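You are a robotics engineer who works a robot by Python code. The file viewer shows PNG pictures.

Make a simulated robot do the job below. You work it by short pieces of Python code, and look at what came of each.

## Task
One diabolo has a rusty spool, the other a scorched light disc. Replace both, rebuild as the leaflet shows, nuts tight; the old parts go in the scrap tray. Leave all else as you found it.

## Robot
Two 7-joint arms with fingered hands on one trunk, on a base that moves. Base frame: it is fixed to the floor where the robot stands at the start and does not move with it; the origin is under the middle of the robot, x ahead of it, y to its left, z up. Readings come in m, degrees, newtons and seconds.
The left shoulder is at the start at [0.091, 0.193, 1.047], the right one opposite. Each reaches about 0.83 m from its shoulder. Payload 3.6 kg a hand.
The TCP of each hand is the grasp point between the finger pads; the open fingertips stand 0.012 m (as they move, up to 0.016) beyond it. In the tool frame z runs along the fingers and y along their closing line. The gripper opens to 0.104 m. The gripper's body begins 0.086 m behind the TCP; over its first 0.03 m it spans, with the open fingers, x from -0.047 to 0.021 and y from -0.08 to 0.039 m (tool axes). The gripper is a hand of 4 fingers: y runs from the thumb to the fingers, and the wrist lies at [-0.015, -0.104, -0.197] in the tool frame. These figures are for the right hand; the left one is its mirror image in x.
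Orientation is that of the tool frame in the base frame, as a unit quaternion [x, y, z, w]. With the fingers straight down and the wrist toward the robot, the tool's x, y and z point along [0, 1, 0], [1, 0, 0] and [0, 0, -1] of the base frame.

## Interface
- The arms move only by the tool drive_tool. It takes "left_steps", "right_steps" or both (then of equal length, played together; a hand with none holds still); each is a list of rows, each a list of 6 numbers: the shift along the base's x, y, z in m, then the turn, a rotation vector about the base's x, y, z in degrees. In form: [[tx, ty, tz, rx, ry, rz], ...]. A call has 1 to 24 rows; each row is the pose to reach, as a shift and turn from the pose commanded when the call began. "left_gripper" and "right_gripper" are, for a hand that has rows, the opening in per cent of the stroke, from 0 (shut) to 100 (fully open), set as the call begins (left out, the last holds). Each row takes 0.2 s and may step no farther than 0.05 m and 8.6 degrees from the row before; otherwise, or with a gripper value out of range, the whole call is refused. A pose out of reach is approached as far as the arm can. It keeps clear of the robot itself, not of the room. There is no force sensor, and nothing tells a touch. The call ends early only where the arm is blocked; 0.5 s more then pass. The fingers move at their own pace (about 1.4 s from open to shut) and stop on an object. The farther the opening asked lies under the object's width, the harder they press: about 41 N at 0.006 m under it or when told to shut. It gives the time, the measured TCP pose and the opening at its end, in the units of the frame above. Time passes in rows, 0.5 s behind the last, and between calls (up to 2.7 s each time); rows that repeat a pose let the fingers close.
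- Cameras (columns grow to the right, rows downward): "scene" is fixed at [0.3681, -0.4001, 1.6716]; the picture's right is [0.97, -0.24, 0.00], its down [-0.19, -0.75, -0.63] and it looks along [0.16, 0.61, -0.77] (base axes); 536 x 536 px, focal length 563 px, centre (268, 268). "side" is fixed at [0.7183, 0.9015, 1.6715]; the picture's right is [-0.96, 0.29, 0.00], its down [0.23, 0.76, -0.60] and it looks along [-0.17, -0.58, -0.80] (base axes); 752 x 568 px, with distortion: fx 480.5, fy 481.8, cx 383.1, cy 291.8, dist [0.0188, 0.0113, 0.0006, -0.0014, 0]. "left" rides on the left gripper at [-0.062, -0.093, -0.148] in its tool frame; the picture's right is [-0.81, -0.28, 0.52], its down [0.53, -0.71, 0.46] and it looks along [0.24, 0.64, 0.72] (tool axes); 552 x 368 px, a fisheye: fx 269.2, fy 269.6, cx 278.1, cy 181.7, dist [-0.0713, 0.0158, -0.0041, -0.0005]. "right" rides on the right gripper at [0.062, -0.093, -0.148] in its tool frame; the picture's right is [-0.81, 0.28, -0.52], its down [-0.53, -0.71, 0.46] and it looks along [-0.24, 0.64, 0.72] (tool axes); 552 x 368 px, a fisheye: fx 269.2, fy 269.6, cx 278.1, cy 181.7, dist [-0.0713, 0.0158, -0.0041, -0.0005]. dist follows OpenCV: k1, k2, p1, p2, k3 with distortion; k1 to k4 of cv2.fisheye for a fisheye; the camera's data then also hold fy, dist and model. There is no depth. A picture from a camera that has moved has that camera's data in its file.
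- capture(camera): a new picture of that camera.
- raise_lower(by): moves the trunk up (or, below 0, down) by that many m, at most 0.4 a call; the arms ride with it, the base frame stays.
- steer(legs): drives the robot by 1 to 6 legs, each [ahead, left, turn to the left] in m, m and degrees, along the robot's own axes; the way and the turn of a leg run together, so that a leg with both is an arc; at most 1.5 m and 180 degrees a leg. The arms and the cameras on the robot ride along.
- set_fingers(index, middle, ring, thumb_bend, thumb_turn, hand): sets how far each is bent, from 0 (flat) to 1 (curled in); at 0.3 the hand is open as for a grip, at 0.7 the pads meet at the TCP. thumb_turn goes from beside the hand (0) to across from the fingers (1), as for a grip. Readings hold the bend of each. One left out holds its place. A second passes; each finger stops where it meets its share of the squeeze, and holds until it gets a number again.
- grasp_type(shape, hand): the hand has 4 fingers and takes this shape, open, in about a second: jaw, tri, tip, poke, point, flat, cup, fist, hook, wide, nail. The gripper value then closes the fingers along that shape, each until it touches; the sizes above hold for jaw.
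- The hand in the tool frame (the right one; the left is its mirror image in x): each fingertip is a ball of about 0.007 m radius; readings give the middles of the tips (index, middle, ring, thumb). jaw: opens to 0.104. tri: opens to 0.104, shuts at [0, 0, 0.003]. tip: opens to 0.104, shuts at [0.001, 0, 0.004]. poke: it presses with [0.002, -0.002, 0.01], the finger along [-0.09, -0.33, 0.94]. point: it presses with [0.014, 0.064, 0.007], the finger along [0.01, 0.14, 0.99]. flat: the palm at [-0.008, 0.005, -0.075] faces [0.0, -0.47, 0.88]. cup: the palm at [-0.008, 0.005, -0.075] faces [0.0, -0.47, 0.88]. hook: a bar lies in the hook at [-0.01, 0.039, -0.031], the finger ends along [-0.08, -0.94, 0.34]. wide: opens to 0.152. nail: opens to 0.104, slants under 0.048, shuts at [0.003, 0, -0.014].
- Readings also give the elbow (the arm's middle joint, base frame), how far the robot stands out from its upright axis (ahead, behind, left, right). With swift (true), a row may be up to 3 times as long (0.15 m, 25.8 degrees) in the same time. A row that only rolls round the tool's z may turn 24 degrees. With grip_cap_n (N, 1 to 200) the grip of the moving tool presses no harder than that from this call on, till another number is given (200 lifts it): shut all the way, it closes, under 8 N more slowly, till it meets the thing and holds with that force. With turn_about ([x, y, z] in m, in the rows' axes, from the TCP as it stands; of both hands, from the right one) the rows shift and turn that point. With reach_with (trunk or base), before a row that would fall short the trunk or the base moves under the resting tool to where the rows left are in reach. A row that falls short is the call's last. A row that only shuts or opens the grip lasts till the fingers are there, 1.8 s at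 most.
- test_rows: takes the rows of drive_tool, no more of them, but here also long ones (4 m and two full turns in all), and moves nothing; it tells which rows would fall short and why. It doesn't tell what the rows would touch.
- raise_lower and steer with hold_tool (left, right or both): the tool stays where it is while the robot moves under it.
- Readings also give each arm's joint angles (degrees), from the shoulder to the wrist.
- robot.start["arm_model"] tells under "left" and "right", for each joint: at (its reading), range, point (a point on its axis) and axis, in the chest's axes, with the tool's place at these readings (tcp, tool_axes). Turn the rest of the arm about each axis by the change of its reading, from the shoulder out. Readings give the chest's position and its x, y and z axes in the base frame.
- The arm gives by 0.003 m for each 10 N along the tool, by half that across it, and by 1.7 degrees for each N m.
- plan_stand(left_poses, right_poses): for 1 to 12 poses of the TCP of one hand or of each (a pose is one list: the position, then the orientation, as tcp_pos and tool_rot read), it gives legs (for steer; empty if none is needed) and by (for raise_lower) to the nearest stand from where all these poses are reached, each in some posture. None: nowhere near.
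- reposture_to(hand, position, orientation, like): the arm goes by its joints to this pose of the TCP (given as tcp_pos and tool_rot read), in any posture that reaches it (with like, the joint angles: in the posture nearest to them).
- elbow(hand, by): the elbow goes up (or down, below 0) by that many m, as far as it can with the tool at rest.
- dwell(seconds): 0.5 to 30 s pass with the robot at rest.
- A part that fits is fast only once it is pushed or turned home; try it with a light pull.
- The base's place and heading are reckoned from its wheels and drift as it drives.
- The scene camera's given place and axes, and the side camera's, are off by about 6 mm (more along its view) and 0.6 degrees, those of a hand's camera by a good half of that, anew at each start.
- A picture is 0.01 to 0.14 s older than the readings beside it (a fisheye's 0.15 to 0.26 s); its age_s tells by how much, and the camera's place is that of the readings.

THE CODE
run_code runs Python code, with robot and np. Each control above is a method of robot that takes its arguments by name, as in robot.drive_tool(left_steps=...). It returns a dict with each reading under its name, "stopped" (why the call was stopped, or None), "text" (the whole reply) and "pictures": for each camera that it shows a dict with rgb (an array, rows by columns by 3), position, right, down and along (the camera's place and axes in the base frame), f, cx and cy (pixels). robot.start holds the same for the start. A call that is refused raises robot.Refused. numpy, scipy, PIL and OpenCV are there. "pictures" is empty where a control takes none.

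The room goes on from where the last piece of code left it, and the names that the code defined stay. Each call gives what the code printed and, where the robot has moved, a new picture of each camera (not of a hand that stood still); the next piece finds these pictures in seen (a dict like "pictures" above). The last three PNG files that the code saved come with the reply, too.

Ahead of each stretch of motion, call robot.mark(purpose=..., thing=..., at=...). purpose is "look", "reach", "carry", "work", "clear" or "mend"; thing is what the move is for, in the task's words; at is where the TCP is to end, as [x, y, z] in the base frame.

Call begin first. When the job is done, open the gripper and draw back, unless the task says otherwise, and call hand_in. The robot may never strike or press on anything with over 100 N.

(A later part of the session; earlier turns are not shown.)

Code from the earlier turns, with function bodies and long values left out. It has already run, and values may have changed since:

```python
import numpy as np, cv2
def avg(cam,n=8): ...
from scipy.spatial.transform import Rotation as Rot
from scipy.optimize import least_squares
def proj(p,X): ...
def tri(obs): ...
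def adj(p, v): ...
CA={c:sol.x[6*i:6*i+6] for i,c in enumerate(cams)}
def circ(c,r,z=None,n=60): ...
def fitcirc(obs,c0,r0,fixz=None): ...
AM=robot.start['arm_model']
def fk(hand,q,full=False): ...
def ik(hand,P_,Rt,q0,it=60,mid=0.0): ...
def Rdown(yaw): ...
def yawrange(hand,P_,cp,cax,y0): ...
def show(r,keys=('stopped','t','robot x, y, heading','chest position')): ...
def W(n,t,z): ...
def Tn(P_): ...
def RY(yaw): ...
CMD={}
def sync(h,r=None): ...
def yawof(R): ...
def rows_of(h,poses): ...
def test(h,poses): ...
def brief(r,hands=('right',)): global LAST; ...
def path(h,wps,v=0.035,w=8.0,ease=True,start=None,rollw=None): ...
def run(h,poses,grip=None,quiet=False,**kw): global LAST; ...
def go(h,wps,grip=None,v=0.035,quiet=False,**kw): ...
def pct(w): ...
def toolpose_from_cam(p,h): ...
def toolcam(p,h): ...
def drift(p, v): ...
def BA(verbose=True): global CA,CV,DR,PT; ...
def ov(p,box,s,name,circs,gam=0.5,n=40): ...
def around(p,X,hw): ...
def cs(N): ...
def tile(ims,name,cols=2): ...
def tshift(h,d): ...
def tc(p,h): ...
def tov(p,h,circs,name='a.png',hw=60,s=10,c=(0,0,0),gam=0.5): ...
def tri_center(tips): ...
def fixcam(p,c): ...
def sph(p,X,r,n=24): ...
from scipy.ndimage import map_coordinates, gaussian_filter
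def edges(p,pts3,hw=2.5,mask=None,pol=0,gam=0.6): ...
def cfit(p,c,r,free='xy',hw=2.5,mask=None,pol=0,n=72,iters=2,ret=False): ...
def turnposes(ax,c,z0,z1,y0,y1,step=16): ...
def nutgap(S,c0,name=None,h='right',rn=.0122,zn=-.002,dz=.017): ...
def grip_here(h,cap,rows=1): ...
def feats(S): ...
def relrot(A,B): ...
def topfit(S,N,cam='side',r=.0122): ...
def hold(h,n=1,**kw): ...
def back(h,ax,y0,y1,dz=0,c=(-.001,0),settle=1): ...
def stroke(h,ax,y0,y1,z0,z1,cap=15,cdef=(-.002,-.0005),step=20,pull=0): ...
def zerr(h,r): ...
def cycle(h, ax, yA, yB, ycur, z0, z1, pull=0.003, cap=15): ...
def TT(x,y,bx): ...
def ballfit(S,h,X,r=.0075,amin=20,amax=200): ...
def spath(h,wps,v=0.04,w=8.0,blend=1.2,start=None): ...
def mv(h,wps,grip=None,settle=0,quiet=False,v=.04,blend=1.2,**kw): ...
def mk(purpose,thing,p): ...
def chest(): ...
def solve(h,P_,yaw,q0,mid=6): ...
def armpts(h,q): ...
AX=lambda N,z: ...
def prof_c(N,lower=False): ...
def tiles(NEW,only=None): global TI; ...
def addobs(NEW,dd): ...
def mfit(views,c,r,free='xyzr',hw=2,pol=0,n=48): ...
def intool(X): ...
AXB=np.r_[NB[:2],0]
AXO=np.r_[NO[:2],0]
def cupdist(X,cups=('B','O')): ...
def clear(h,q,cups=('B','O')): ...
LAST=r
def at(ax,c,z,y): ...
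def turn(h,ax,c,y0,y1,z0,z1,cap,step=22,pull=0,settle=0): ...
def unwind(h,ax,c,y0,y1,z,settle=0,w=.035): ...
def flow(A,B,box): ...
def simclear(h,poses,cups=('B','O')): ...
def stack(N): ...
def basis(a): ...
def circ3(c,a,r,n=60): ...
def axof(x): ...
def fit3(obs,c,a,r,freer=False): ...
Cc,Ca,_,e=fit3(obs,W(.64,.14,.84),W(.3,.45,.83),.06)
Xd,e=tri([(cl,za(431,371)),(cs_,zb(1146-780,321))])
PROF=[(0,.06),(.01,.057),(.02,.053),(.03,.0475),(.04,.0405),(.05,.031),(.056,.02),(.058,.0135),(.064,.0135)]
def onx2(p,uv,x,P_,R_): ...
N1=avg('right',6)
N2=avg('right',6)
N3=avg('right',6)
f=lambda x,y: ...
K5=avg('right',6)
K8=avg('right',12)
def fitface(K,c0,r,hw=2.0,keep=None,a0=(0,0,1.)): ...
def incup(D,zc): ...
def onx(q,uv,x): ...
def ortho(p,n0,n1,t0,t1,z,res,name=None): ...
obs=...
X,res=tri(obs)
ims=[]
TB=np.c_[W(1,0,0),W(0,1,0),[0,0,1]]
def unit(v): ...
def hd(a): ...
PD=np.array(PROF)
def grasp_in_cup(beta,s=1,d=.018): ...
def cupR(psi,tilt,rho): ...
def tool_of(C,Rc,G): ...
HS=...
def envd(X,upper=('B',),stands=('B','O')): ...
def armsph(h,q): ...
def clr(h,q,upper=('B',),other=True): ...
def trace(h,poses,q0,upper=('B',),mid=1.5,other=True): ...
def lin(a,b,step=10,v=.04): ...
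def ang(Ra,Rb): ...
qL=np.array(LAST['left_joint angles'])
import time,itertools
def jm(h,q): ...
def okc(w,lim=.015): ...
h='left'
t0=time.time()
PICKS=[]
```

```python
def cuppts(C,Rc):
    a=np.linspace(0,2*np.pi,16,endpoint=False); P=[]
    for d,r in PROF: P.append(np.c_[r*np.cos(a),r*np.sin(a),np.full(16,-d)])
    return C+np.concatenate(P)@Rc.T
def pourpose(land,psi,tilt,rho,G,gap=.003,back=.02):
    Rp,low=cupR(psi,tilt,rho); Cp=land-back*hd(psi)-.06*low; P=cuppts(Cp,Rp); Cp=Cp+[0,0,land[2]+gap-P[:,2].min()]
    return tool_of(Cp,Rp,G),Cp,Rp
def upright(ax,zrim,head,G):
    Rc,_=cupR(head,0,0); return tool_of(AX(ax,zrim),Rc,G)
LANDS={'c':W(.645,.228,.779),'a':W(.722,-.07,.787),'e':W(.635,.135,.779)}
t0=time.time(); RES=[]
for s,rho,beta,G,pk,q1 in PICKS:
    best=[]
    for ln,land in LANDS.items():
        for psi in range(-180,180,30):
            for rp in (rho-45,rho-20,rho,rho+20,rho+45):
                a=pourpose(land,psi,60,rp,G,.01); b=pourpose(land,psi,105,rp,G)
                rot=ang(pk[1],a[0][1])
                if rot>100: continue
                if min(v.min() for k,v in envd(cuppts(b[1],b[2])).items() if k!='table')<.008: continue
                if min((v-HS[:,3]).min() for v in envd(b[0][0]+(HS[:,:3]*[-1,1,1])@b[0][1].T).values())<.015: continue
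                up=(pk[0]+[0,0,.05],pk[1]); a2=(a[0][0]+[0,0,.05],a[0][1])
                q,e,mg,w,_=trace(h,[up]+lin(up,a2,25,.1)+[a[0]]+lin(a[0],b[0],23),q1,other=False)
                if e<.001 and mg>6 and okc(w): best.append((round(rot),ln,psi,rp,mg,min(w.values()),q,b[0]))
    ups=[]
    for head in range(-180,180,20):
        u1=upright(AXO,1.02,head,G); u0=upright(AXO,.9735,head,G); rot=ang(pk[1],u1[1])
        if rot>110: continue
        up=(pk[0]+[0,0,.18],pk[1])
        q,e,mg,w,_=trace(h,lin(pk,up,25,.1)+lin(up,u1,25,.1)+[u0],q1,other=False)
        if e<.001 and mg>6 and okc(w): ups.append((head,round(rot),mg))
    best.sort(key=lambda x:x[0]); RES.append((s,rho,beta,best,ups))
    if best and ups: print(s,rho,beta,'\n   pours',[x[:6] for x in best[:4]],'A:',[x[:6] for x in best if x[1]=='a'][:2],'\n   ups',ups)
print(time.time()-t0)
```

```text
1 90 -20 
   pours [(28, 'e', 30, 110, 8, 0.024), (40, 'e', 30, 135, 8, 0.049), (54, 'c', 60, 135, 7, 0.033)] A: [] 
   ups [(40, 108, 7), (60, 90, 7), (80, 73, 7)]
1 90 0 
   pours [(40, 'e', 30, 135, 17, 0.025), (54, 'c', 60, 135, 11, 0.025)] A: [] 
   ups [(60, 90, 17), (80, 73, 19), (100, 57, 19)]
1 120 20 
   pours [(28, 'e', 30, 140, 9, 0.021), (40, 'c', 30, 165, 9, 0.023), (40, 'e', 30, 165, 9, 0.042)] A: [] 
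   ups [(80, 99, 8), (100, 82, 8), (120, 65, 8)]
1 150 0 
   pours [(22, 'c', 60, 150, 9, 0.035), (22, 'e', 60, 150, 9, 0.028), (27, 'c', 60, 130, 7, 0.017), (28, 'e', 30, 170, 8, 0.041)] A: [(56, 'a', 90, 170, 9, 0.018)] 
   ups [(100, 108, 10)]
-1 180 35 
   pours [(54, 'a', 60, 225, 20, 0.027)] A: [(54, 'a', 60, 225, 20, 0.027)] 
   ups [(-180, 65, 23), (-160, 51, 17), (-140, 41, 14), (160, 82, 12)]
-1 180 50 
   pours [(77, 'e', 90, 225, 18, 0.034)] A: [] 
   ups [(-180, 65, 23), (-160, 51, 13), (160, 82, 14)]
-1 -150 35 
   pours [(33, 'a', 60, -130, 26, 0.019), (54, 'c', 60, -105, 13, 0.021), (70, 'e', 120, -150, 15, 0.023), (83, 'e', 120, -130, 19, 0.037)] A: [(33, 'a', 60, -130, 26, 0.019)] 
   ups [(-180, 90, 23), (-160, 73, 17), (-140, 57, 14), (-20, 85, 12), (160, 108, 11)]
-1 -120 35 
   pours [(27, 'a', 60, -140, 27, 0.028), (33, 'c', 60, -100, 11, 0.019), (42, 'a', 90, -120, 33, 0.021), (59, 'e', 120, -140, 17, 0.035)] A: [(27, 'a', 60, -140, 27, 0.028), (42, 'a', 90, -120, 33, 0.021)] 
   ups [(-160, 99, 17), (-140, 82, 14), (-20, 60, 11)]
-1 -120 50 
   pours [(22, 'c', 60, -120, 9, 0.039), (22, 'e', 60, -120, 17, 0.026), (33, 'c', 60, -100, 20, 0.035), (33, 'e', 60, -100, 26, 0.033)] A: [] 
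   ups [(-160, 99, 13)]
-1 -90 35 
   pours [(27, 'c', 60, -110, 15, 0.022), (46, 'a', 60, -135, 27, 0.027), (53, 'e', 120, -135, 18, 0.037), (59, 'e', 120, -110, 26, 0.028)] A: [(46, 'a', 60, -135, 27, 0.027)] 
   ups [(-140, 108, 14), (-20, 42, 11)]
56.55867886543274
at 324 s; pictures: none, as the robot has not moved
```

```python
h='left'
for s,rho,beta,G,pk,q1 in PICKS:
    if (s,rho,beta) in [(-1,-120,35),(-1,-120,20),(-1,-90,20)]:
        print(s,rho,beta)
        for head in range(-160,81,20):
            u1=upright(AXO,1.02,head,G); u0=upright(AXO,.9735,head,G); up=(pk[0]+[0,0,.18],pk[1])
            q,e,mg,w,_=trace(h,lin(pk,up,25,.1)+lin(up,u1,25,.1)+[u0],q1,other=True)
            print('  ',head,round(ang(pk[1],u1[1])),np.round(q),e,mg,{k:v for k,v in w.items() if v<.05})
```

```text
-1 -120 20
   -160 99 [126.  32. -69. 120. 110. -88. -78.] 0.0 23 {'O': 0.047}
   -140 82 [130.  29. -73. 120. 104. -83. -56.] 0.0 24 {'B': 0.03, 'O': 0.047}
   -120 65 [135.  26. -78. 118.  97. -80. -35.] 0.0 26 {'B': 0.002, 'O': 0.047, 'arm': 0.039}
   -100 51 [139.  22. -82. 115.  92. -81. -15.] 0.0 27 {'B': -0.006, 'O': 0.047, 'arm': 0.008}
   -80 41 [143.  19. -87. 110.  90. -82.   3.] 0.0 23 {'B': -0.01, 'O': 0.047, 'arm': -0.012}
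   -60 39 [145.  16. -91. 104.  89. -85.  19.] 0.0 20 {'B': -0.002, 'O': 0.047, 'arm': -0.012}
   -40 47 [147.  14. -94.  99.  90. -89.  34.] 0.0 19 {'B': 0.024, 'O': 0.047, 'arm': 0.01}
   -20 60 [147.  13. -96.  94.  91. -94.  48.] 0.0 17 {'O': 0.047, 'arm': -0.005}
   0 76 [148.  14. -98.  90.  94. -99.  63.] 0.0 12 {'O': 0.047, 'arm': -0.017}
   20 93 [ 148.   15. -101.   88.   98. -103.   79.] 0.0 8 {'O': 0.047, 'arm': 0.009}
   40 111 [ 149.   17. -102.   88.  104. -107.   96.] 0.0 4 {'O': 0.047, 'arm': 0.042}
   60 130 [ 149.   21. -103.   90.  111. -108.  115.] 0.0 2 {'O': 0.047}
   80 149 [ 150.   25. -103.   93.  118. -108.  136.] 0.0 2 {'O': 0.047}
-1 -120 35
   -160 99 [120.  41. -65. 127. 109. -78. -90.] 0.0 17 {'O': 0.045}
   -140 82 [126.  38. -71. 130.  97. -73. -63.] 0.0 14 {'B': 0.043, 'O': 0.045}
   -120 65 [133.  32. -77. 130.  86. -73. -36.] 0.0 14 {'B': 0.011, 'O': 0.045, 'arm': 0.048}
   -100 51 [139.  25. -83. 127.  79. -77. -13.] 0.0 17 {'B': -0.009, 'O': 0.045, 'arm': 0.02}
   -80 41 [144.  19. -89. 120.  77. -82.   6.] 0.0 21 {'B': -0.009, 'O': 0.045, 'arm': -0.006}
   -60 39 [146.  13. -93. 112.  78. -88.  21.] 0.0 19 {'B': -0.009, 'O': 0.045, 'arm': -0.021}
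   -40 47 [148.   9. -96. 103.  81. -94.  34.] 0.0 18 {'B': 0.01, 'O': 0.045, 'arm': -0.012}
   -20 60 [ 148.    6.  -99.   93.   85. -101.   45.] 0.0 11 {'B': 0.036, 'O': 0.045, 'arm': -0.024}
   0 76 [ 148.    5. -102.   85.   91. -106.   56.] 0.0 5 {'B': 0.047, 'O': 0.045, 'arm': -0.042}
   20 93 [ 149.    5. -106.   79.   98. -110.   69.] 0.0001 1 {'O': 0.045, 'arm': -0.027}
   40 111 [ 152.    6. -113.   76.  110. -110.   82.] 0.0013 1 {'O': 0.045, 'arm': 0.02}
   60 130 [ 154.    9. -118.   76.  121. -110.   98.] 0.003 1 {'O': 0.045, 'arm': 0.048}
   80 149 [ 154.   15. -118.   80.  129. -110.  117.] 0.004 1 {'O': 0.045}
-1 -90 20
   -160 127 [125.  31. -67. 120. 110. -89. -77.] 0.0 22 {'O': 0.047}
   -140 108 [129.  28. -71. 120. 103. -84. -56.] 0.0 24 {'B': 0.03, 'O': 0.047}
   -120 90 [133.  25. -76. 118.  97. -82. -35.] 0.0 24 {'B': 0.002, 'O': 0.047, 'arm': 0.032}
   -100 73 [137.  22. -81. 115.  92. -82. -15.] 0.0 24 {'B': -0.006, 'O': 0.047, 'arm': 0.008}
   -80 57 [140.  19. -85. 110.  89. -84.   3.] 0.0 24 {'B': -0.01, 'O': 0.047, 'arm': -0.012}
   -60 45 [143.  16. -89. 104.  88. -87.  19.] 0.0 22 {'B': -0.002, 'O': 0.047, 'arm': -0.012}
   -40 39 [145.  14. -93.  99.  89. -90.  34.] 0.0 20 {'B': 0.024, 'O': 0.047, 'arm': 0.01}
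   -20 42 [147.  13. -96.  94.  91. -95.  48.] 0.0 17 {'O': 0.047, 'arm': -0.005}
   0 53 [ 147.   14.  -98.   90.   94. -100.   63.] 0.0 12 {'O': 0.047, 'arm': -0.017}
   20 68 [ 148.   15. -100.   88.   98. -103.   79.] 0.0 7 {'O': 0.047, 'arm': 0.009}
   40 85 [ 149.   18. -102.   88.  104. -107.   96.] 0.0 4 {'O': 0.047, 'arm': 0.042}
   60 102 [ 149.   21. -103.   90.  110. -108.  115.] 0.0 2 {'O': 0.047}
   80 121 [ 150.   25. -103.   93.  118. -108.  136.] 0.0 2 {'O': 0.047}
at 324 s; pictures: none, as the robot has not moved
```

```python
h='right'; qR=np.array(LAST['right_joint angles']); t0=time.time(); RB=[]
LANDR={'b':W(.722,-.335,.787),'a':W(.722,-.07,.787)}
for s,beta,head in itertools.product((1,-1),(-50,-35,-20,0,20,35,50),range(-180,180,30)):
    G=grasp_in_cup(beta,s); u0=upright(AXB,.9735,head,G); u1=upright(AXB,1.02,head,G)
    if ang(u1[1],CMD[h][1])>95: continue
    q1,e,mg,w,_=trace(h,lin(CMD[h],u1,25,.08)+[u0,u1],qR,upper=(),other=False)
    if not(e<.001 and mg>10 and okc(w)): continue
    best=[]
    for ln,land in list(LANDR.items())[:1]:
        for psi in range(-180,180,30):
            for rp in range(-180,180,20):
                a=pourpose(land,psi,60,rp,G,.01); b=pourpose(land,psi,105,rp,G); rot=ang(u1[1],a[0][1])
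                if rot>90: continue
                if min(v.min() for k,v in envd(cuppts(b[1],b[2]),()).items() if k!='table')<.008: continue
                if min((v-HS[:,3]).min() for v in envd(b[0][0]+HS[:,:3]@b[0][1].T,()).values())<.015: continue
                a2=(a[0][0]+[0,0,.05],a[0][1])
                q,e,mg2,w2,_=trace(h,lin(u1,a2,25,.1)+[a[0]]+lin(a[0],b[0],23),q1,upper=(),other=False)
                if e<.001 and mg2>10 and okc(w2): best.append((round(rot),ln,psi,rp,mg2,min(w2.values())))
    best.sort(key=lambda x:x[0])
    if best: RB.append((s,beta,head,best)); print(s,beta,head,'rot',round(ang(u1[1],CMD[h][1])),'mg',mg,best[:3])
    if time.time()-t0>100: print('cut',s,beta,head); break
print(time.time()-t0)
```

```text
1 -35 -120 rot 52 mg 12 [(60, 'b', 120, 120, 25, 0.072), (61, 'b', 150, 100, 22, 0.06), (63, 'b', 120, 100, 20, 0.054)]
1 -35 -90 rot 74 mg 11 [(63, 'b', 150, 100, 11, 0.06), (66, 'b', 120, 120, 11, 0.072), (71, 'b', 90, 140, 11, 0.08)]
1 -20 -120 rot 42 mg 19 [(60, 'b', 120, 120, 19, 0.067), (63, 'b', 120, 140, 25, 0.077), (66, 'b', 90, 120, 14, 0.027)]
1 -20 -90 rot 66 mg 15 [(60, 'b', 150, 120, 17, 0.065), (61, 'b', 120, 140, 15, 0.077), (66, 'b', 120, 120, 19, 0.067)]
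1 0 -120 rot 35 mg 11 [(60, 'b', 120, 120, 17, 0.032), (61, 'b', 90, 140, 11, 0.017), (63, 'b', 120, 140, 18, 0.064)]
1 0 -90 rot 60 mg 20 [(60, 'b', 150, 120, 30, 0.036), (61, 'b', 120, 140, 18, 0.064), (61, 'b', 120, 160, 20, 0.072)]
1 0 -60 rot 88 mg 12 [(66, 'b', 150, 120, 14, 0.036), (71, 'b', 120, 140, 13, 0.064), (83, 'b', 120, 120, 17, 0.032)]
1 20 -90 rot 59 mg 14 [(61, 'b', 120, 140, 17, 0.036), (61, 'b', 120, 160, 20, 0.062), (63, 'b', 90, 160, 13, 0.028)]
1 20 -60 rot 85 mg 18 [(60, 'b', 120, -180, 14, 0.072), (61, 'b', 150, 160, 17, 0.055), (63, 'b', 120, 160, 20, 0.062)]
1 35 -60 rot 86 mg 14 [(60, 'b', 120, -180, 25, 0.072), (63, 'b', 120, 160, 18, 0.049), (66, 'b', 90, -180, 14, 0.065)]
-1 -35 30 rot 42 mg 14 [(61, 'b', -120, 140, 12, 0.02)]
-1 -35 60 rot 52 mg 19 [(71, 'b', -120, 140, 14, 0.02)]
-1 35 -30 rot 82 mg 18 [(61, 'b', 120, -160, 23, 0.016), (61, 'b', 120, -140, 27, 0.02)]
-1 35 0 rot 59 mg 24 [(63, 'b', 120, -140, 27, 0.02), (71, 'b', 120, -160, 25, 0.016), (77, 'b', -150, -160, 13, 0.018)]
-1 35 30 rot 43 mg 29 [(63, 'b', -150, -160, 12, 0.018), (77, 'b', 120, -140, 27, 0.02), (90, 'b', 120, -160, 25, 0.016)]
-1 35 60 rot 45 mg 21 [(61, 'b', -150, -160, 12, 0.018)]
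-1 50 -30 rot 91 mg 11 [(60, 'b', 90, -120, 12, 0.037), (61, 'b', 120, -140, 21, 0.027), (63, 'b', 90, -100, 15, 0.021)]
-1 50 0 rot 70 mg 24 [(61, 'b', 90, -100, 15, 0.021), (63, 'b', 120, -140, 28, 0.027), (66, 'b', 90, -120, 12, 0.037)]
-1 50 30 rot 56 mg 29 [(71, 'b', 90, -100, 16, 0.021), (77, 'b', 120, -140, 28, 0.027), (83, 'b', -150, -120, 18, 0.038)]
-1 50 60 rot 56 mg 20 [(66, 'b', -150, -120, 18, 0.038), (77, 'b', -150, -100, 16, 0.047), (83, 'b', -180, -60, 12, 0.022)]
44.087319135665894
at 324 s; pictures: none, as the robot has not moved
```

```python
h='left'; t0=time.time(); OUT=[]
for beta,rho in itertools.product((-15,0,15),(90,105,120,135,150)):
    G=grasp_in_cup(beta,1); Rc,_=cupR(53.3,38.7,rho); pk=tool_of(Cc,Rc,G); pre=(pk[0]-.05*pk[1][:,2],pk[1])
    q1,e,mg1,w1,qs1=trace(h,lin(CMD[h],pre,15,.06)+[pk],qL,other=False)
    if e>.001 or mg1<4: print(beta,rho,'pick fails',e,mg1); continue
    best=[]
    for psi,rp in itertools.product((0,20,40,60,80),(135,150,165,180)):
        land=LANDS['c']; a=pourpose(land,psi,60,rp,G,.015,.028)
        up=(pk[0]+[0,0,.03],pk[1])
        P=[up]+lin(up,a[0],15,.06)+[pourpose(land,psi,t,rp,G,.003,.028)[0] for t in (75,90,105,120)]
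        q2,e,mg,w,qs=trace(h,P,q1,other=False)
        if e<.001 and okc(w): best.append((round(np.abs(np.diff(qs,axis=0)).sum()),psi,rp,mg,round(np.abs(qs[:,5]).min()),min(w.values()),min(w,key=w.get),np.round(q2)))
    best.sort(key=lambda x:x[0])
    print(beta,rho,'pick',np.round(q1),mg1,round(np.abs(qs1[:,5]).min()))
    for b in [b for b in best if b[3]>=6][:3]: print('     ',b)
print(time.time()-t0)
```

```text
-15 90 pick [110.  82. -97. 130.  55. -15.  49.] 12 15
      (404, 60, 135, 8, 19, 0.017, 'balls', array([ 99.,  68., -77.,  75., 150., -78.,  36.]))
      (514, 80, 150, 7, 19, 0.024, 'balls', array([ 94.,  74., -69.,  87., 143., -69.,  60.]))
      (521, 80, 165, 9, 19, 0.023, 'balls', array([100.,  62., -69.,  71., 137., -89.,  69.]))
-15 105 pick [114.  78. -94. 138.  42. -39.  76.] 5 39
-15 120 pick fails 0.0 3
-15 135 pick [124.  56. -92. 137.  55. -82. 101.] 7 74
      (325, 80, 150, 7, 64, 0.024, 'balls', array([ 96.,  74., -71.,  87., 144., -68.,  59.]))
      (327, 60, 135, 7, 60, 0.017, 'balls', array([ 99.,  68., -77.,  75., 150., -78.,  36.]))
      (331, 80, 165, 7, 83, 0.023, 'balls', array([101.,  62., -70.,  71., 138., -88.,  69.]))
-15 150 pick [129.  44. -94. 129.  66. -94. 111.] 12 77
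      (287, 80, 165, 16, 83, 0.023, 'balls', array([103.,  63., -72.,  71., 139., -88.,  68.]))
      (314, 80, 150, 16, 64, 0.024, 'balls', array([ 98.,  74., -74.,  87., 144., -68.,  59.]))
      (357, 60, 135, 12, 60, 0.017, 'balls', array([100.,  68., -78.,  75., 151., -78.,  36.]))
0 90 pick [103.  81. -93. 120. 151. -13. -40.] 13 13
      (594, 60, 150, 11, 15, 0.019, 'balls', array([105.,  67., -84.,  73., 153., -80.,  50.]))
      (706, 80, 180, 12, 15, 0.026, 'balls', array([105.,  61., -75.,  68., 141., -90.,  83.]))
      (707, 80, 165, 10, 14, 0.022, 'balls', array([101.,  73., -77.,  84., 146., -70.,  74.]))
0 105 pick [110.  82. -96. 131.  58. -18.  64.] 13 18
      (398, 60, 150, 9, 22, 0.019, 'balls', array([ 99.,  66., -75.,  73., 150., -81.,  53.]))
      (501, 80, 165, 8, 22, 0.022, 'balls', array([ 94.,  72., -68.,  84., 143., -72.,  76.]))
      (510, 80, 180, 9, 22, 0.026, 'balls', array([101.,  60., -68.,  68., 138., -91.,  85.]))
0 120 pick [113.  77. -93. 138.  45. -42.  90.] 6 42
0 135 pick [118.  67. -90. 140.  49. -65. 105.] 4 65
0 150 pick [123.  55. -90. 136.  57. -84. 117.] 8 74
      (319, 80, 165, 8, 67, 0.022, 'balls', array([ 95.,  72., -69.,  84., 144., -71.,  76.]))
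      (325, 60, 150, 8, 63, 0.019, 'balls', array([ 98.,  66., -75.,  73., 149., -81.,  53.]))
      (325, 80, 180, 8, 85, 0.026, 'balls', array([101.,  61., -69.,  68., 138., -91.,  84.]))
15 90 pick fails 0.0278 1
15 105 pick [103.  82. -95. 123. 151.  -9. -24.] 12 9
      (621, 60, 165, 8, 10, 0.024, 'balls', array([108.,  67., -86.,  74., 152., -79.,  69.]))
      (661, 60, 180, 9, 10, 0.02, 'balls', array([111.,  56., -83.,  60., 143., -96.,  79.]))
      (728, 80, 180, 8, 10, 0.026, 'balls', array([103.,  72., -77.,  84., 144., -71.,  93.]))
15 120 pick [108.  82. -95. 134.  44. -20.  93.] 10 20
      (400, 60, 165, 6, 24, 0.024, 'balls', array([100.,  66., -74.,  74., 147., -81.,  72.]))
      (441, 60, 180, 6, 24, 0.02, 'balls', array([105.,  55., -73.,  60., 138., -98.,  81.]))
      (495, 80, 180, 6, 24, 0.026, 'balls', array([ 94.,  71., -66.,  84., 140., -73.,  95.]))
15 135 pick fails 0.0 3
15 150 pick fails 0.0 1
19.466208457946777
at 324 s; pictures: none, as the robot has not moved
```

```python
h='left'
def sagged(G,deg):
    # cup turns about the tool's x through the pinch; returns tool pose in the sagged cup's frame
    Rr=Rot.from_rotvec(G[1][:,0]*np.radians(deg)).as_matrix(); pin=G[0]+.0035*G[1][:,2]
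    return pin+Rr@(G[0]-pin),Rr@G[1]
for beta,rho in ((0,150),(-15,150),(-10,160),(0,165)):
    G=grasp_in_cup(beta,1); Rc,_=cupR(53.3,38.7,rho); pk=tool_of(Cc,Rc,G); pre=(pk[0]-.05*pk[1][:,2],pk[1])
    q1,e,mg1,w1,qs1=trace(h,lin(CMD[h],pre,15,.06)+[pk],qL)
    print(beta,rho,'pick',Tn(pk[0]),np.round(q1),e,mg1,{k:v for k,v in w1.items() if v<.06})
    Gs=min((sagged(G,10),sagged(G,-10)),key=lambda g:-g[1][2,2]); print('   lean',np.degrees(np.arccos(-Gs[1][2,2])).round())
    P=[(pk[0]+[0,0,.03],pk[1])]; P+=lin(P[0],pourpose(LANDS['c'],75,60,165,G,.015,.028)[0],15,.06)+[pourpose(LANDS['c'],75,t,165,G,.003,.028)[0] for t in (75,90,105,120)]
    q2,e,mg,w,qs=trace(h,P,q1); print('   pour',np.round(q2),e,mg,{k:v for k,v in w.items() if v<.06})
    for head in (60,80,100,120,140,160):
        u1=upright(AXO,1.025,head,Gs); u0=upright(AXO,.9735,head,Gs); mid=(W(.6,.2,1.0),Rot.from_rotvec(.5*Rot.from_matrix(u1[1]@P[-1][1].T).as_rotvec()).as_matrix()@P[-1][1])
        q,e,mg,w,qs=trace(h,lin(P[-1],mid,12)+lin(mid,u1,12)+[u0],q2)
        print('      up',head,round(ang(P[-1][1],u1[1])),np.round(q),e,mg,round(np.abs(qs[:,5]).min()),{k:v for k,v in w.items() if v<.06})
```

```text
0 150 pick [0.586  0.1124 0.8544] [123.  55. -90. 136.  57. -84. 117.] 0.0 8 {'O': 0.043}
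   lean 34.0
   pour [ 97.  68. -70.  78. 143. -78.  73.] 0.0 8 {'table': 0.038, 'balls': 0.028}
      up 60 178 [  93.   28.  -32.   81.  125. -102.  -62.] 0.0 12 79 {'table': 0.05, 'O': 0.043, 'balls': 0.032}
      up 80 169 [ 82.  41. -26. 103. 121. -81. -49.] 0.0 22 78 {'table': 0.052, 'O': 0.043, 'balls': 0.033}
      up 100 161 [ 77.  60. -31. 124. 116. -52. -35.] 0.0 20 52 {'table': 0.055, 'O': 0.043, 'balls': 0.036}
      up 120 153 [ 89.  76. -50. 143.  80. -29.   9.] 0.0 1 29 {'table': 0.057, 'O': 0.043, 'balls': 0.037}
      up 140 146 [ 96.  77. -59. 143.  33. -49.  62.] 0.1537 1 49 {'table': 0.058, 'balls': 0.039}
      up 160 140 [118.  52. -82. 143.  20. -99.  88.] 0.1915 1 68 {'balls': 0.043}
-15 150 pick [0.5864 0.1116 0.8546] [129.  44. -94. 129.  66. -94. 111.] 0.0 12 {'O': 0.039}
   lean 37.0
   pour [105.  59. -74.  65. 138. -94.  64.] 0.0 16 {'table': 0.041, 'O': 0.052, 'balls': 0.019}
      up 60 180 [ 87.  35. -29.  93. 125. -91. -70.] 0.0 22 90 {'table': 0.055, 'O': 0.043, 'balls': 0.027}
      up 80 171 [ 78.  51. -27. 114. 120. -66. -58.] 0.0 23 66 {'table': 0.057, 'O': 0.043, 'balls': 0.028}
      up 100 163 [ 83.  71. -43. 134. 107. -33. -36.] 0.0 10 33 {'O': 0.043, 'balls': 0.031}
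      up 120 155 [ 95.  78. -58. 143.  46. -34.  32.] 0.0837 1 34 {'balls': 0.033}
      up 140 148 [107.  71. -72. 143.  21. -72.  63.] 0.2153 1 69 {'balls': 0.034}
      up 160 142 [ 144.   28. -103.  143.   31. -114.  105.] 0.1232 1 83 {'O': 0.042, 'balls': 0.038}
-10 160 pick [0.5913 0.1043 0.857 ] [131.  40. -94. 124.  71. -97. 119.] 0.0 13 {'O': 0.033}
   lean 35.0
   pour [103.  62. -74.  69. 140. -89.  67.] 0.0 16 {'table': 0.04, 'O': 0.043, 'balls': 0.022}
      up 60 179 [ 89.  33. -30.  89. 125. -94. -67.] 0.0 19 88 {'table': 0.053, 'O': 0.043, 'balls': 0.028}
      up 80 171 [ 79.  47. -27. 111. 121. -71. -55.] 0.0 25 71 {'table': 0.055, 'O': 0.043, 'balls': 0.029}
      up 100 163 [ 81.  68. -39. 131. 112. -39. -37.] 0.0 13 39 {'table': 0.059, 'O': 0.043, 'balls': 0.032}
      up 120 155 [ 94.  77. -57. 143.  56. -31.  26.] 0.0545 1 31 {'O': 0.059, 'balls': 0.034}
      up 140 148 [104.  74. -67. 143.  25. -63.  63.] 0.1995 1 63 {'balls': 0.035}
      up 160 141 [ 132.   36.  -94.  143.   25. -114.   96.] 0.1458 1 78 {'O': 0.053, 'balls': 0.04}
0 165 pick [0.5939 0.1013 0.8578] [129.  43. -92. 127.  68. -95. 127.] 0.0 12 {'O': 0.035}
   lean 34.0
   pour [ 99.  68. -72.  78. 144. -78.  72.] 0.0 18 {'table': 0.038, 'O': 0.043, 'balls': 0.028}
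      up 60 178 [  93.   29.  -32.   81.  126. -102.  -62.] 0.0 12 78 {'table': 0.05, 'O': 0.043, 'balls': 0.032}
      up 80 169 [ 82.  41. -27. 103. 122. -81. -49.] 0.0 21 77 {'table': 0.052, 'O': 0.043, 'balls': 0.033}
      up 100 161 [ 78.  61. -32. 124. 117. -51. -36.] 0.0 20 51 {'table': 0.055, 'O': 0.043, 'balls': 0.036}
      up 120 153 [ 91.  76. -52. 143.  80. -28.   9.] 0.0 1 28 {'table': 0.057, 'O': 0.043, 'balls': 0.037}
      up 140 146 [ 98.  77. -61. 143.  33. -49.  63.] 0.154 1 49 {'table': 0.058, 'balls': 0.039}
      up 160 140 [118.  53. -83. 143.  20. -99.  89.] 0.192 1 68 {'balls': 0.043}
at 324 s; pictures: none, as the robot has not moved
```

```python
h='left'
def smooth(poses,start,blend=1.2,v=.04,w=8.0):
    """poses: waypoints (p,R[,v]); time-parametrised, corners rounded"""
    K=[start]+[(p[0],p[1]) for p in poses]; T=[0.]
    for i,pz in enumerate(poses):
        vv=pz[2] if len(pz)>2 else v; ww=pz[3] if len(pz)>3 else w
        T.append(T[-1]+max(np.linalg.norm(K[i+1][0]-K[i][0])/vv,ang(K[i+1][1],K[i][1])/ww,1e-3))
    from scipy.spatial.transform import Slerp
    T=np.array(T); sl=Slerp(T,Rot.from_matrix([k[1] for k in K])); Pp=np.array([k[0] for k in K]); tot=T[-1]+blend; n=int(np.ceil(tot-.05)); out=[]
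    for i in range(1,n+1):
        ts=np.clip(i*tot/n-np.linspace(0,blend,15),0,T[-1])
        out.append((np.array([np.interp(ts,T,Pp[:,j]).mean() for j in range(3)]),sl(ts).mean().as_matrix()))
    out[-1]=(K[-1][0].copy(),K[-1][1].copy())
    return out
GL=grasp_in_cup(0,1); RcO,_=cupR(53.3,38.7,165); PK=tool_of(Cc,RcO,GL); PRE=(PK[0]-.06*PK[1][:,2],PK[1])
ps=smooth([(PK[0]-.11*PK[1][:,2]+W(0,.02,0),PK[1]),(PRE[0],PRE[1],.03)],CMD[h]); ps+=[ps[-1]]*2
print(len(ps),trace(h,ps,qL)[:4]); print(test(h,ps)[:200])
mk('mend','fallen orange cup',PK[0])
r=robot.grasp_type(shape='tri',hand='left'); brief(r,('left',))
r=run(h,ps,grip=pct(.034),grip_cap_n=200)
L1=avg('left',8); p=adj(L1,CA['left'])
ov(p,(90,60,470,368),2,'a.png',[circ3(Cc,Ca,.06,120),circ3(Xd,Ca,.0195),np.array([PK[0]])],gam=.6)
```

```text
16 (array([134.24  ,  45.6985, -86.9609, 125.3854,  76.3637, -98.546 , 121.2297]), np.float64(0.0), 13, {'table': 0.125, 'B': 0.139, 'O': 0.068, 'leaf': 0.272, 'tray': 0.406, 'balls': 0.155, 'arm': 0.125})
every row is in reach
left fingertips at the last pose, as now bent (base frame): [[0.498, 0.35, 0.916], [0.486, 0.359, 0.912], [0.472, 0.37, 0.91], [0.496, 0.364, 0.915]]
t=325.1 stopped=None
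 left: T=[0.551  0.2354 1.0299] yaw=-39.9 err(mm,T)=[ 1.   0.4 -0.1] roterr=[-0.11 -0.03  0.13] w=0.0952 q=[147.6, 79.0, -79.9, 123.4, 106.8, -77.4, 9.5] elbow=[0.295  0.4957 1.0993]
   tips=[[-0.0087, 0.0567, 0.0045], [0.0087, 0.0576, 0.0038], [0.0236, -0.009, -0.0518], [0.0003, -0.0535, 0.0031]] bend=[0.33, 0.31, 0.93, 0.36, 0.98]
t=328.6 stopped=None
 left: T=[0.5985 0.118  0.9167] yaw=39.2 err(mm,T)=[0.2 0.2 1.4] roterr=[ 0.2   0.   -0.07] w=0.034 q=[142.0, 45.7, -94.8, 125.3, 79.3, -93.6, 121.9] elbow=[0.4443 0.3965 1.1236]
   tips=[[-0.0091, 0.0235, 0.0036], [0.0088, 0.0242, 0.0039], [0.0251, -0.0065, -0.0568], [-0.0001, -0.024, 0.0031]] bend=[0.57, 0.58, 0.95, 0.57, 1.0]
at 329 s; pictures: scene, left, side, a.png
```

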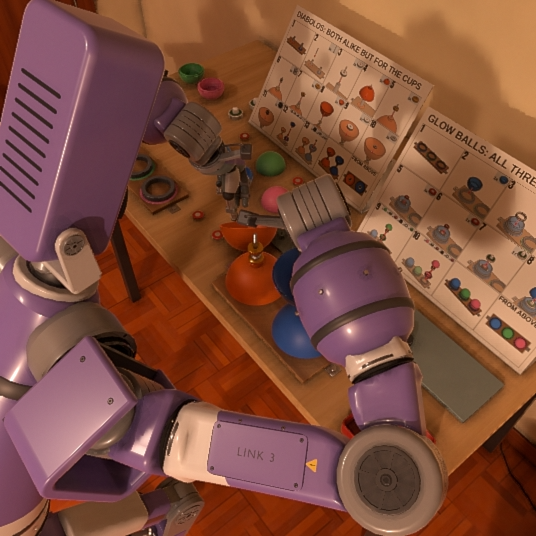

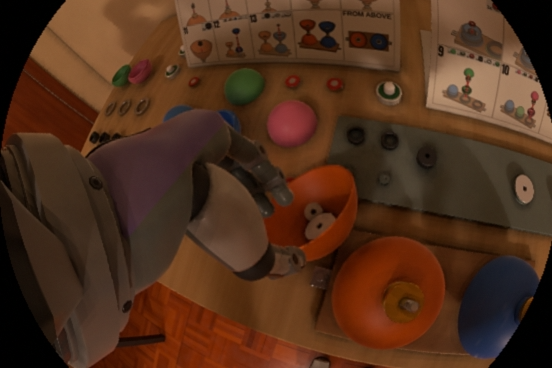

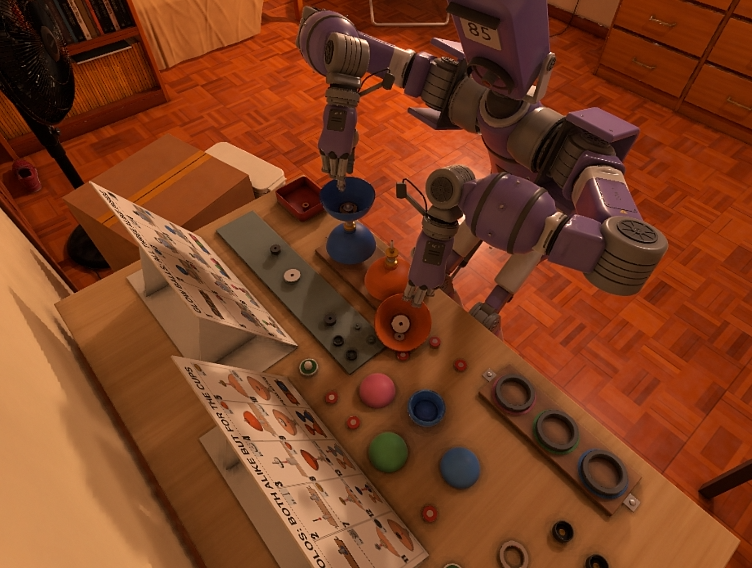

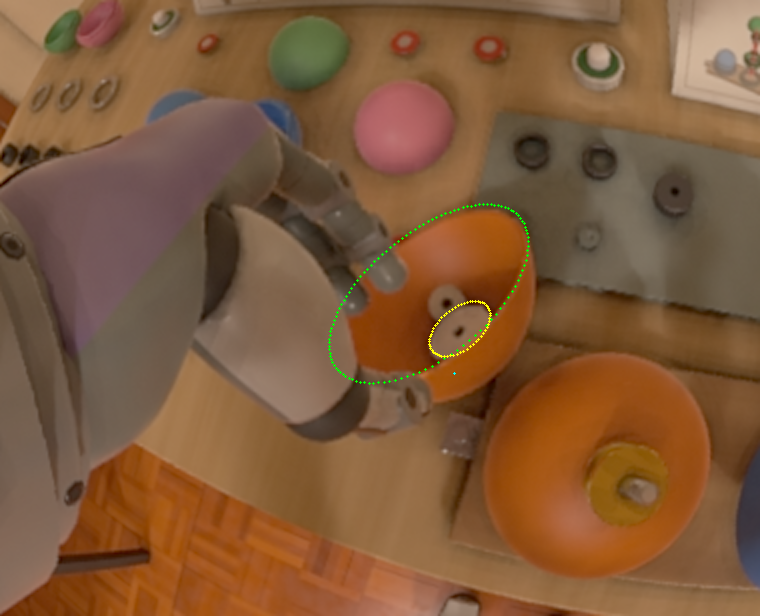

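```python
h='left'
zt=PK[1][:,2]
r=run(h,[(PK[0]-d*zt,PK[1]) for d in (.046,.03,.015,.005,0,0)],quiet=True)
L2=avg('left',3)
r=hold(h,1,grip=0,grip_cap_n=30); brief(r,('left',))
L3=avg('left',4)
ims=[ov(adj(L,CA['left']),(200,100,440,340),2,None,[circ3(Cc,Ca,.06,120),circ3(Xd,Ca,.0195)],gam=.6) for L in (L2,L3)]; tile(ims,'a.png')
```

```text
t=331.8 stopped=None
 left: T=[0.5945 0.102  0.8567] yaw=39.2 err(mm,T)=[ 0.6  0.7 -1.1] roterr=[ 0.11  0.07 -0.07] w=0.0003 q=[135.8, 42.9, -99.7, 127.0, 70.8, -90.0, 128.1] elbow=[0.459  0.3853 1.0982]
   tips=[[-0.0079, 0.0042, 0.0037], [0.0082, 0.0057, 0.0032], [0.025, -0.0071, -0.0574], [-0.0004, -0.0092, 0.0022]] bend=[0.7, 0.7, 0.96, 0.68, 1.0]
at 332 s; pictures: scene, left, side, a.png
```

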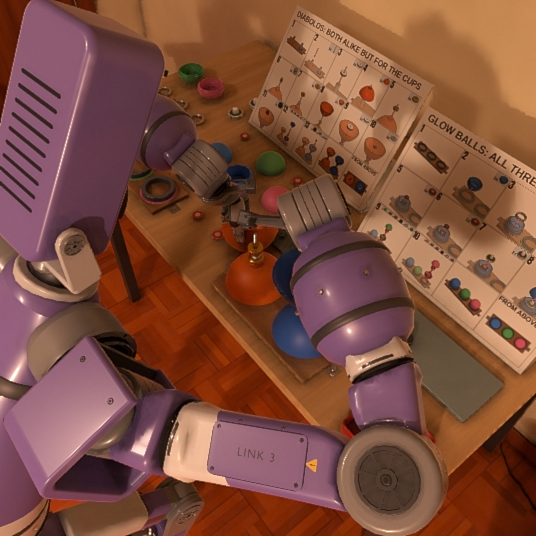

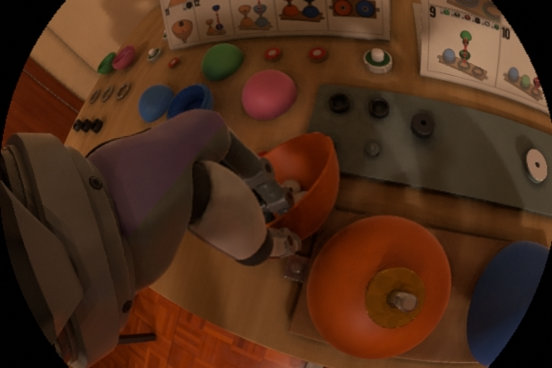

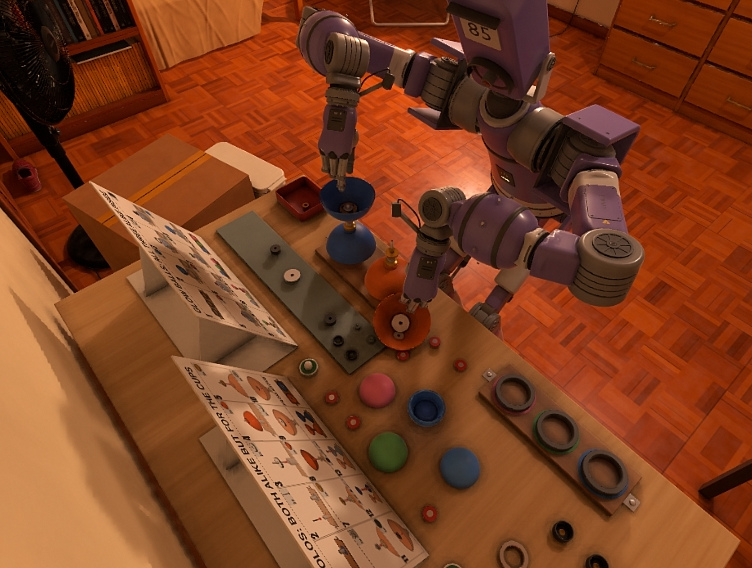

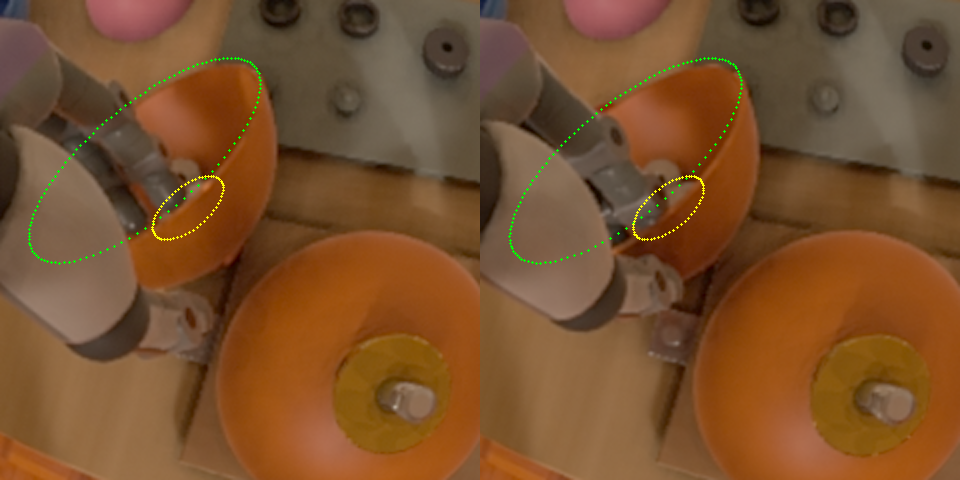

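```python
h='left'
def rimscore(views,C,a,r=.0598):
    s=0
    for p,mask in views:
        im=p['g']; uv=proj(p,circ3(C,a,r,90)); tg=np.roll(uv,-1,0)-np.roll(uv,1,0); nr=np.c_[tg[:,1],-tg[:,0]]; nr/=np.linalg.norm(nr,axis=1)[:,None]
        m=np.array([mask(u) for u in uv]) if mask else np.ones(len(uv),bool)
        A=uv+nr*.8; B=uv-nr*.8
        d=np.stack([map_coordinates(im[...,c],[A[:,1],A[:,0]],order=1,mode='nearest')-map_coordinates(im[...,c],[B[:,1],B[:,0]],order=1,mode='nearest') for c in range(3)],1)
        s+=(np.minimum(np.linalg.norm(d,axis=1),25)*m).sum()
    return s
def prep(p):
    p=dict(p); p['g']=gaussian_filter(255*(np.clip(p['f32'],0,255)/255)**.6,(.5,.5,0)); return p
def rimfit(views,C,a,r=.0598,hw=2.0,iters=3,w=None):
    b1,b2=basis(a)[:2] if False else (unit(np.cross(a,[.3,.5,.1])),None); b2=np.cross(a,b1)
    for it in range(iters):
        b1=unit(np.cross(a,[.3,.5,.1])); b2=np.cross(a,b1); D=[]
        for p,mask in views:
            E=edges(p,circ3(C,a,r,120),hw if it==0 else 1.3,(lambda uv,i:mask(uv)) if mask else None); D.append((p,np.array([e[0] for e in E])))
        def f(x):
            ax=unit(a+x[3]*b1+x[4]*b2); out=[]
            for p,uv in D:
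                if not len(uv): continue
                Cc_=proj(p,circ3(C+x[:3],ax,r,360)); i=((Cc_[None]-uv[:,None])**2).sum(2).argmin(1); t_=Cc_[(i+1)%360]-Cc_[i-1]; d=uv-Cc_[i]
                out+=list((d[:,0]*t_[1*np.arange(len(i)),1]-d[:,1]*t_[:,0])/np.linalg.norm(t_,axis=1))
            return np.array(out)
        s=least_squares(f,np.full(5,1e-5),loss='cauchy',f_scale=.35,x_scale=[.001]*3+[.02]*2,diff_step=None)
        C=C+s.x[:3]; a=unit(a+s.x[3]*b1+s.x[4]*b2)
    return C,a,round(float(np.median(np.abs(s.fun))),2),[len(d[1]) for d in D]
def cup_from(tool,G):
    Rc=tool[1]@G[1].T; return tool[0]-Rc@G[0],Rc
def meas(h): 
    return np.array(LAST[h+'_tcp_pos']),Rot.from_quat(LAST[h+'_tool_rot']).as_matrix()
mk('mend','orange cup',pourpose(LANDS['c'],75,100,165,GL)[0][0])
r=run(h,[(PK[0]+[0,0,z],PK[1]) for z in (.004,.011,.018,.02,.02,.02)]); 
L4=avg('left',4); T4=r['t']
r=robot.dwell(seconds=2); brief(r,('left',))
L5=avg('left',4); S5=fixcam(avg('side',4),'side')
print('creep px',flow(L4,L5,(300,125,342,160)),flow(L4,L5,(315,170,345,225)))
C0,R0=cup_from(CMD[h],GL)
ims=[ov(adj(L,CA['left']),(200,100,440,340),2,None,[circ3(C0,R0[:,2],.06,120)],gam=.6) for L in (L4,L5)]
ims.append(ov(S5,around(S5,C0,48),5,None,[circ3(C0,R0[:,2],.06,120)],gam=.6)); tile(ims,'a.png')
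```

```text
t=333.2 stopped=None
 left: T=[0.5941 0.102  0.8765] yaw=39.2 err(mm,T)=[ 0.2  0.8 -1.3] roterr=[ 0.04 -0.02 -0.06] w=0.0001 q=[137.6, 43.1, -97.6, 126.6, 73.8, -91.6, 126.8] elbow=[0.4553 0.3851 1.1054]
   tips=[[-0.0079, 0.0042, 0.0037], [0.009, 0.0048, 0.0029], [0.0264, -0.0053, -0.0656], [0.0008, -0.0079, 0.0017]] bend=[0.7, 0.71, 1.0, 0.69, 1.0]
t=335.2 stopped=None
 left: T=[0.5941 0.102  0.8763] yaw=39.2 err(mm,T)=[ 0.2  0.7 -1.5] roterr=[ 0.11  0.07 -0.07] w=0.0001 q=[137.6, 43.1, -97.6, 126.7, 73.8, -91.6, 126.8] elbow=[0.4553 0.3851 1.1054]
   tips=[[-0.0079, 0.0042, 0.0037], [0.009, 0.0048, 0.0029], [0.0264, -0.0053, -0.0656], [0.0008, -0.0079, 0.0017]] bend=[0.7, 0.71, 1.0, 0.69, 1.0]
creep px [0.04 0.06] [-0.02  0.02]
at 335 s; pictures: scene, left, side, a.png
```

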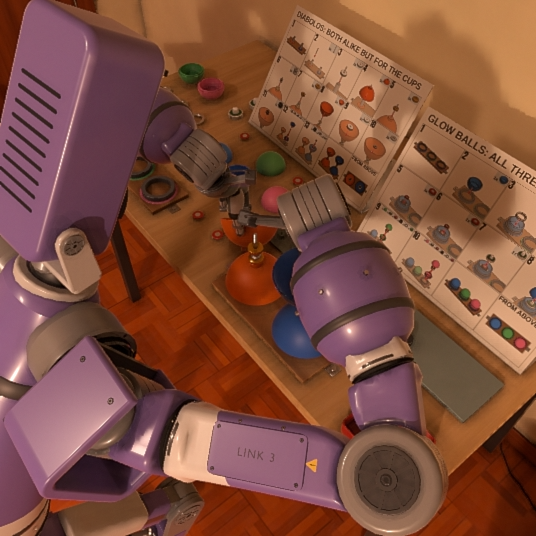

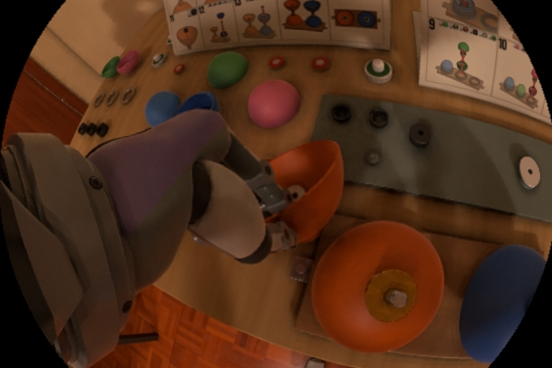

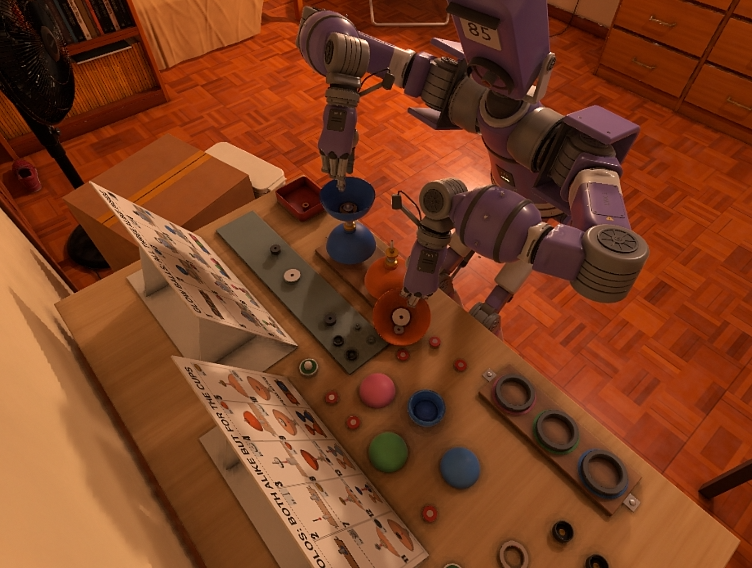

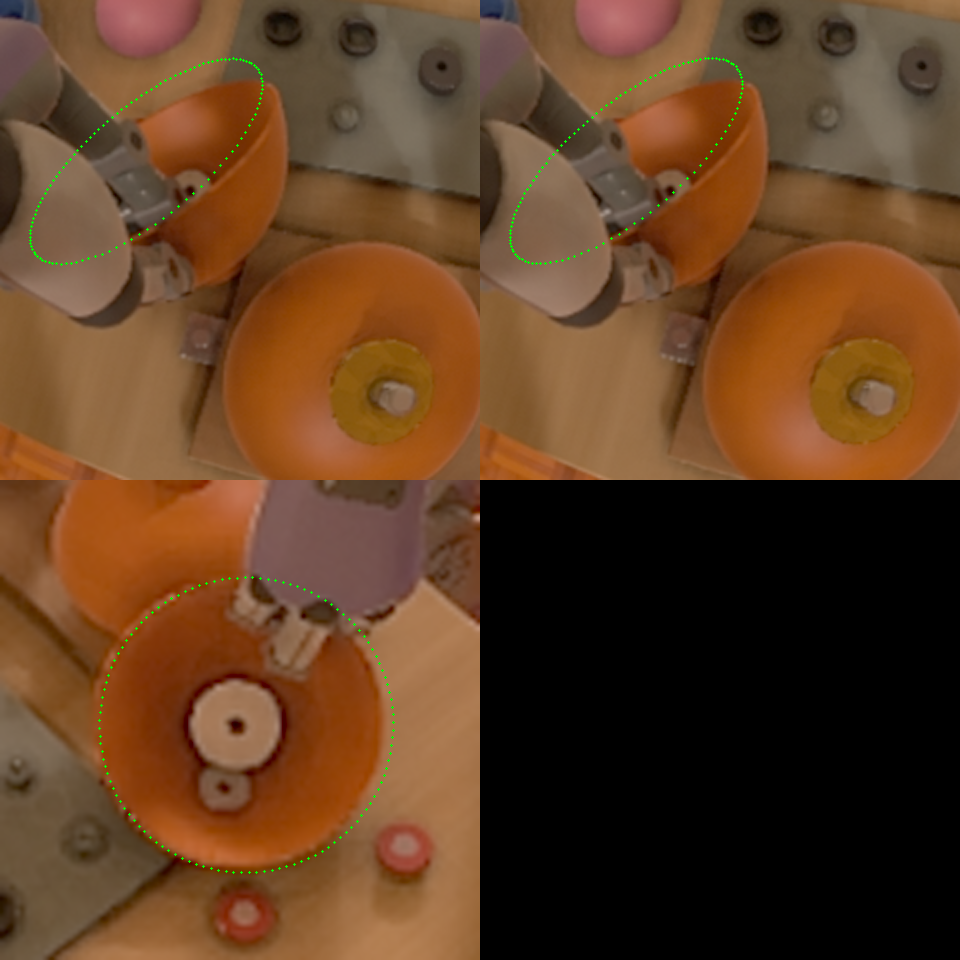

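```python
h='left'
mL=lambda uv:(uv[0]>291 or (uv[0]>272 and uv[1]<165)) 
def cupfit(h,views,tool,G,span=(-4,16,2),side=(-6,7,3)):
    views=[(prep(p),m) for p,m in views]; best=[]
    C0,R0=cup_from(tool,G); pin=tool[0]+tool[1]@[0,0,.0035]
    for sg in np.arange(*span):
        for ry in np.arange(*side):
            for rz in np.arange(*side):
                Rr=Rot.from_rotvec(tool[1]@np.radians([-sg,ry,rz])).as_matrix(); C=pin+Rr@(C0-pin); a=Rr@R0[:,2]
                best.append((rimscore(views,C,a),sg,ry,rz,C,a))
    best.sort(key=lambda x:-x[0]); _,sg,ry,rz,C,a=best[0]
    C,a,e,n=rimfit(views,C,a); print('init',sg,ry,rz,'C',Tn(C),'a',Tn(a),'tilt',np.degrees(np.arccos(a[2])).round(1),e,n,'| tool: C',tool[1].T@(C-tool[0]),'a',tool[1].T@a)
    return C,a
def G_from(tool,C,a):
    pin=tool[0]+tool[1]@[0,0,.0035]; x=pin-C; x=unit(x-a*(x@a)); Rc=np.c_[x,np.cross(a,x),a]
    return Rc.T@(tool[0]-C),Rc.T@tool[1]
pL=adj(L5,CA['left'])
C1,a1=cupfit(h,[(pL,mL),(S5,lambda uv:uv[1]>306)],meas(h),GL,span=(-16,17,2))
G1=G_from(meas(h),C1,a1); print('pinch in cup',G1[0]+.0035*G1[1][:,2],'rot vs plan',np.degrees(Rot.from_matrix(GL[1].T@G1[1]).as_rotvec()))
Rc1=meas(h)[1]@G1[1].T; print('lowest',cuppts(C1,Rc1)[:,2].min())
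tile([ov(pL,(200,100,440,340),2,None,[circ3(C1,a1,.06,120),circ3(C1-.064*a1,a1,.0135)],gam=.6),ov(S5,around(S5,C0,48),5,None,[circ3(C1,a1,.06,120)],gam=.6)],'a.png')
```

```text
init -6 6 6 C [0.6353 0.1278 0.853 ] a [0.5166 0.4437 0.7323] tilt 42.9 0.21 [41, 71] | tool: C [-0.0041  0.0524  0.0122] a [-0.1257  0.4903 -0.8624]
pinch in cup [ 0.0499  0.     -0.0187] rot vs plan [-5.7492 -5.535  -5.0602]
lowest 0.7954494837973753
at 335 s; pictures: a.png
```

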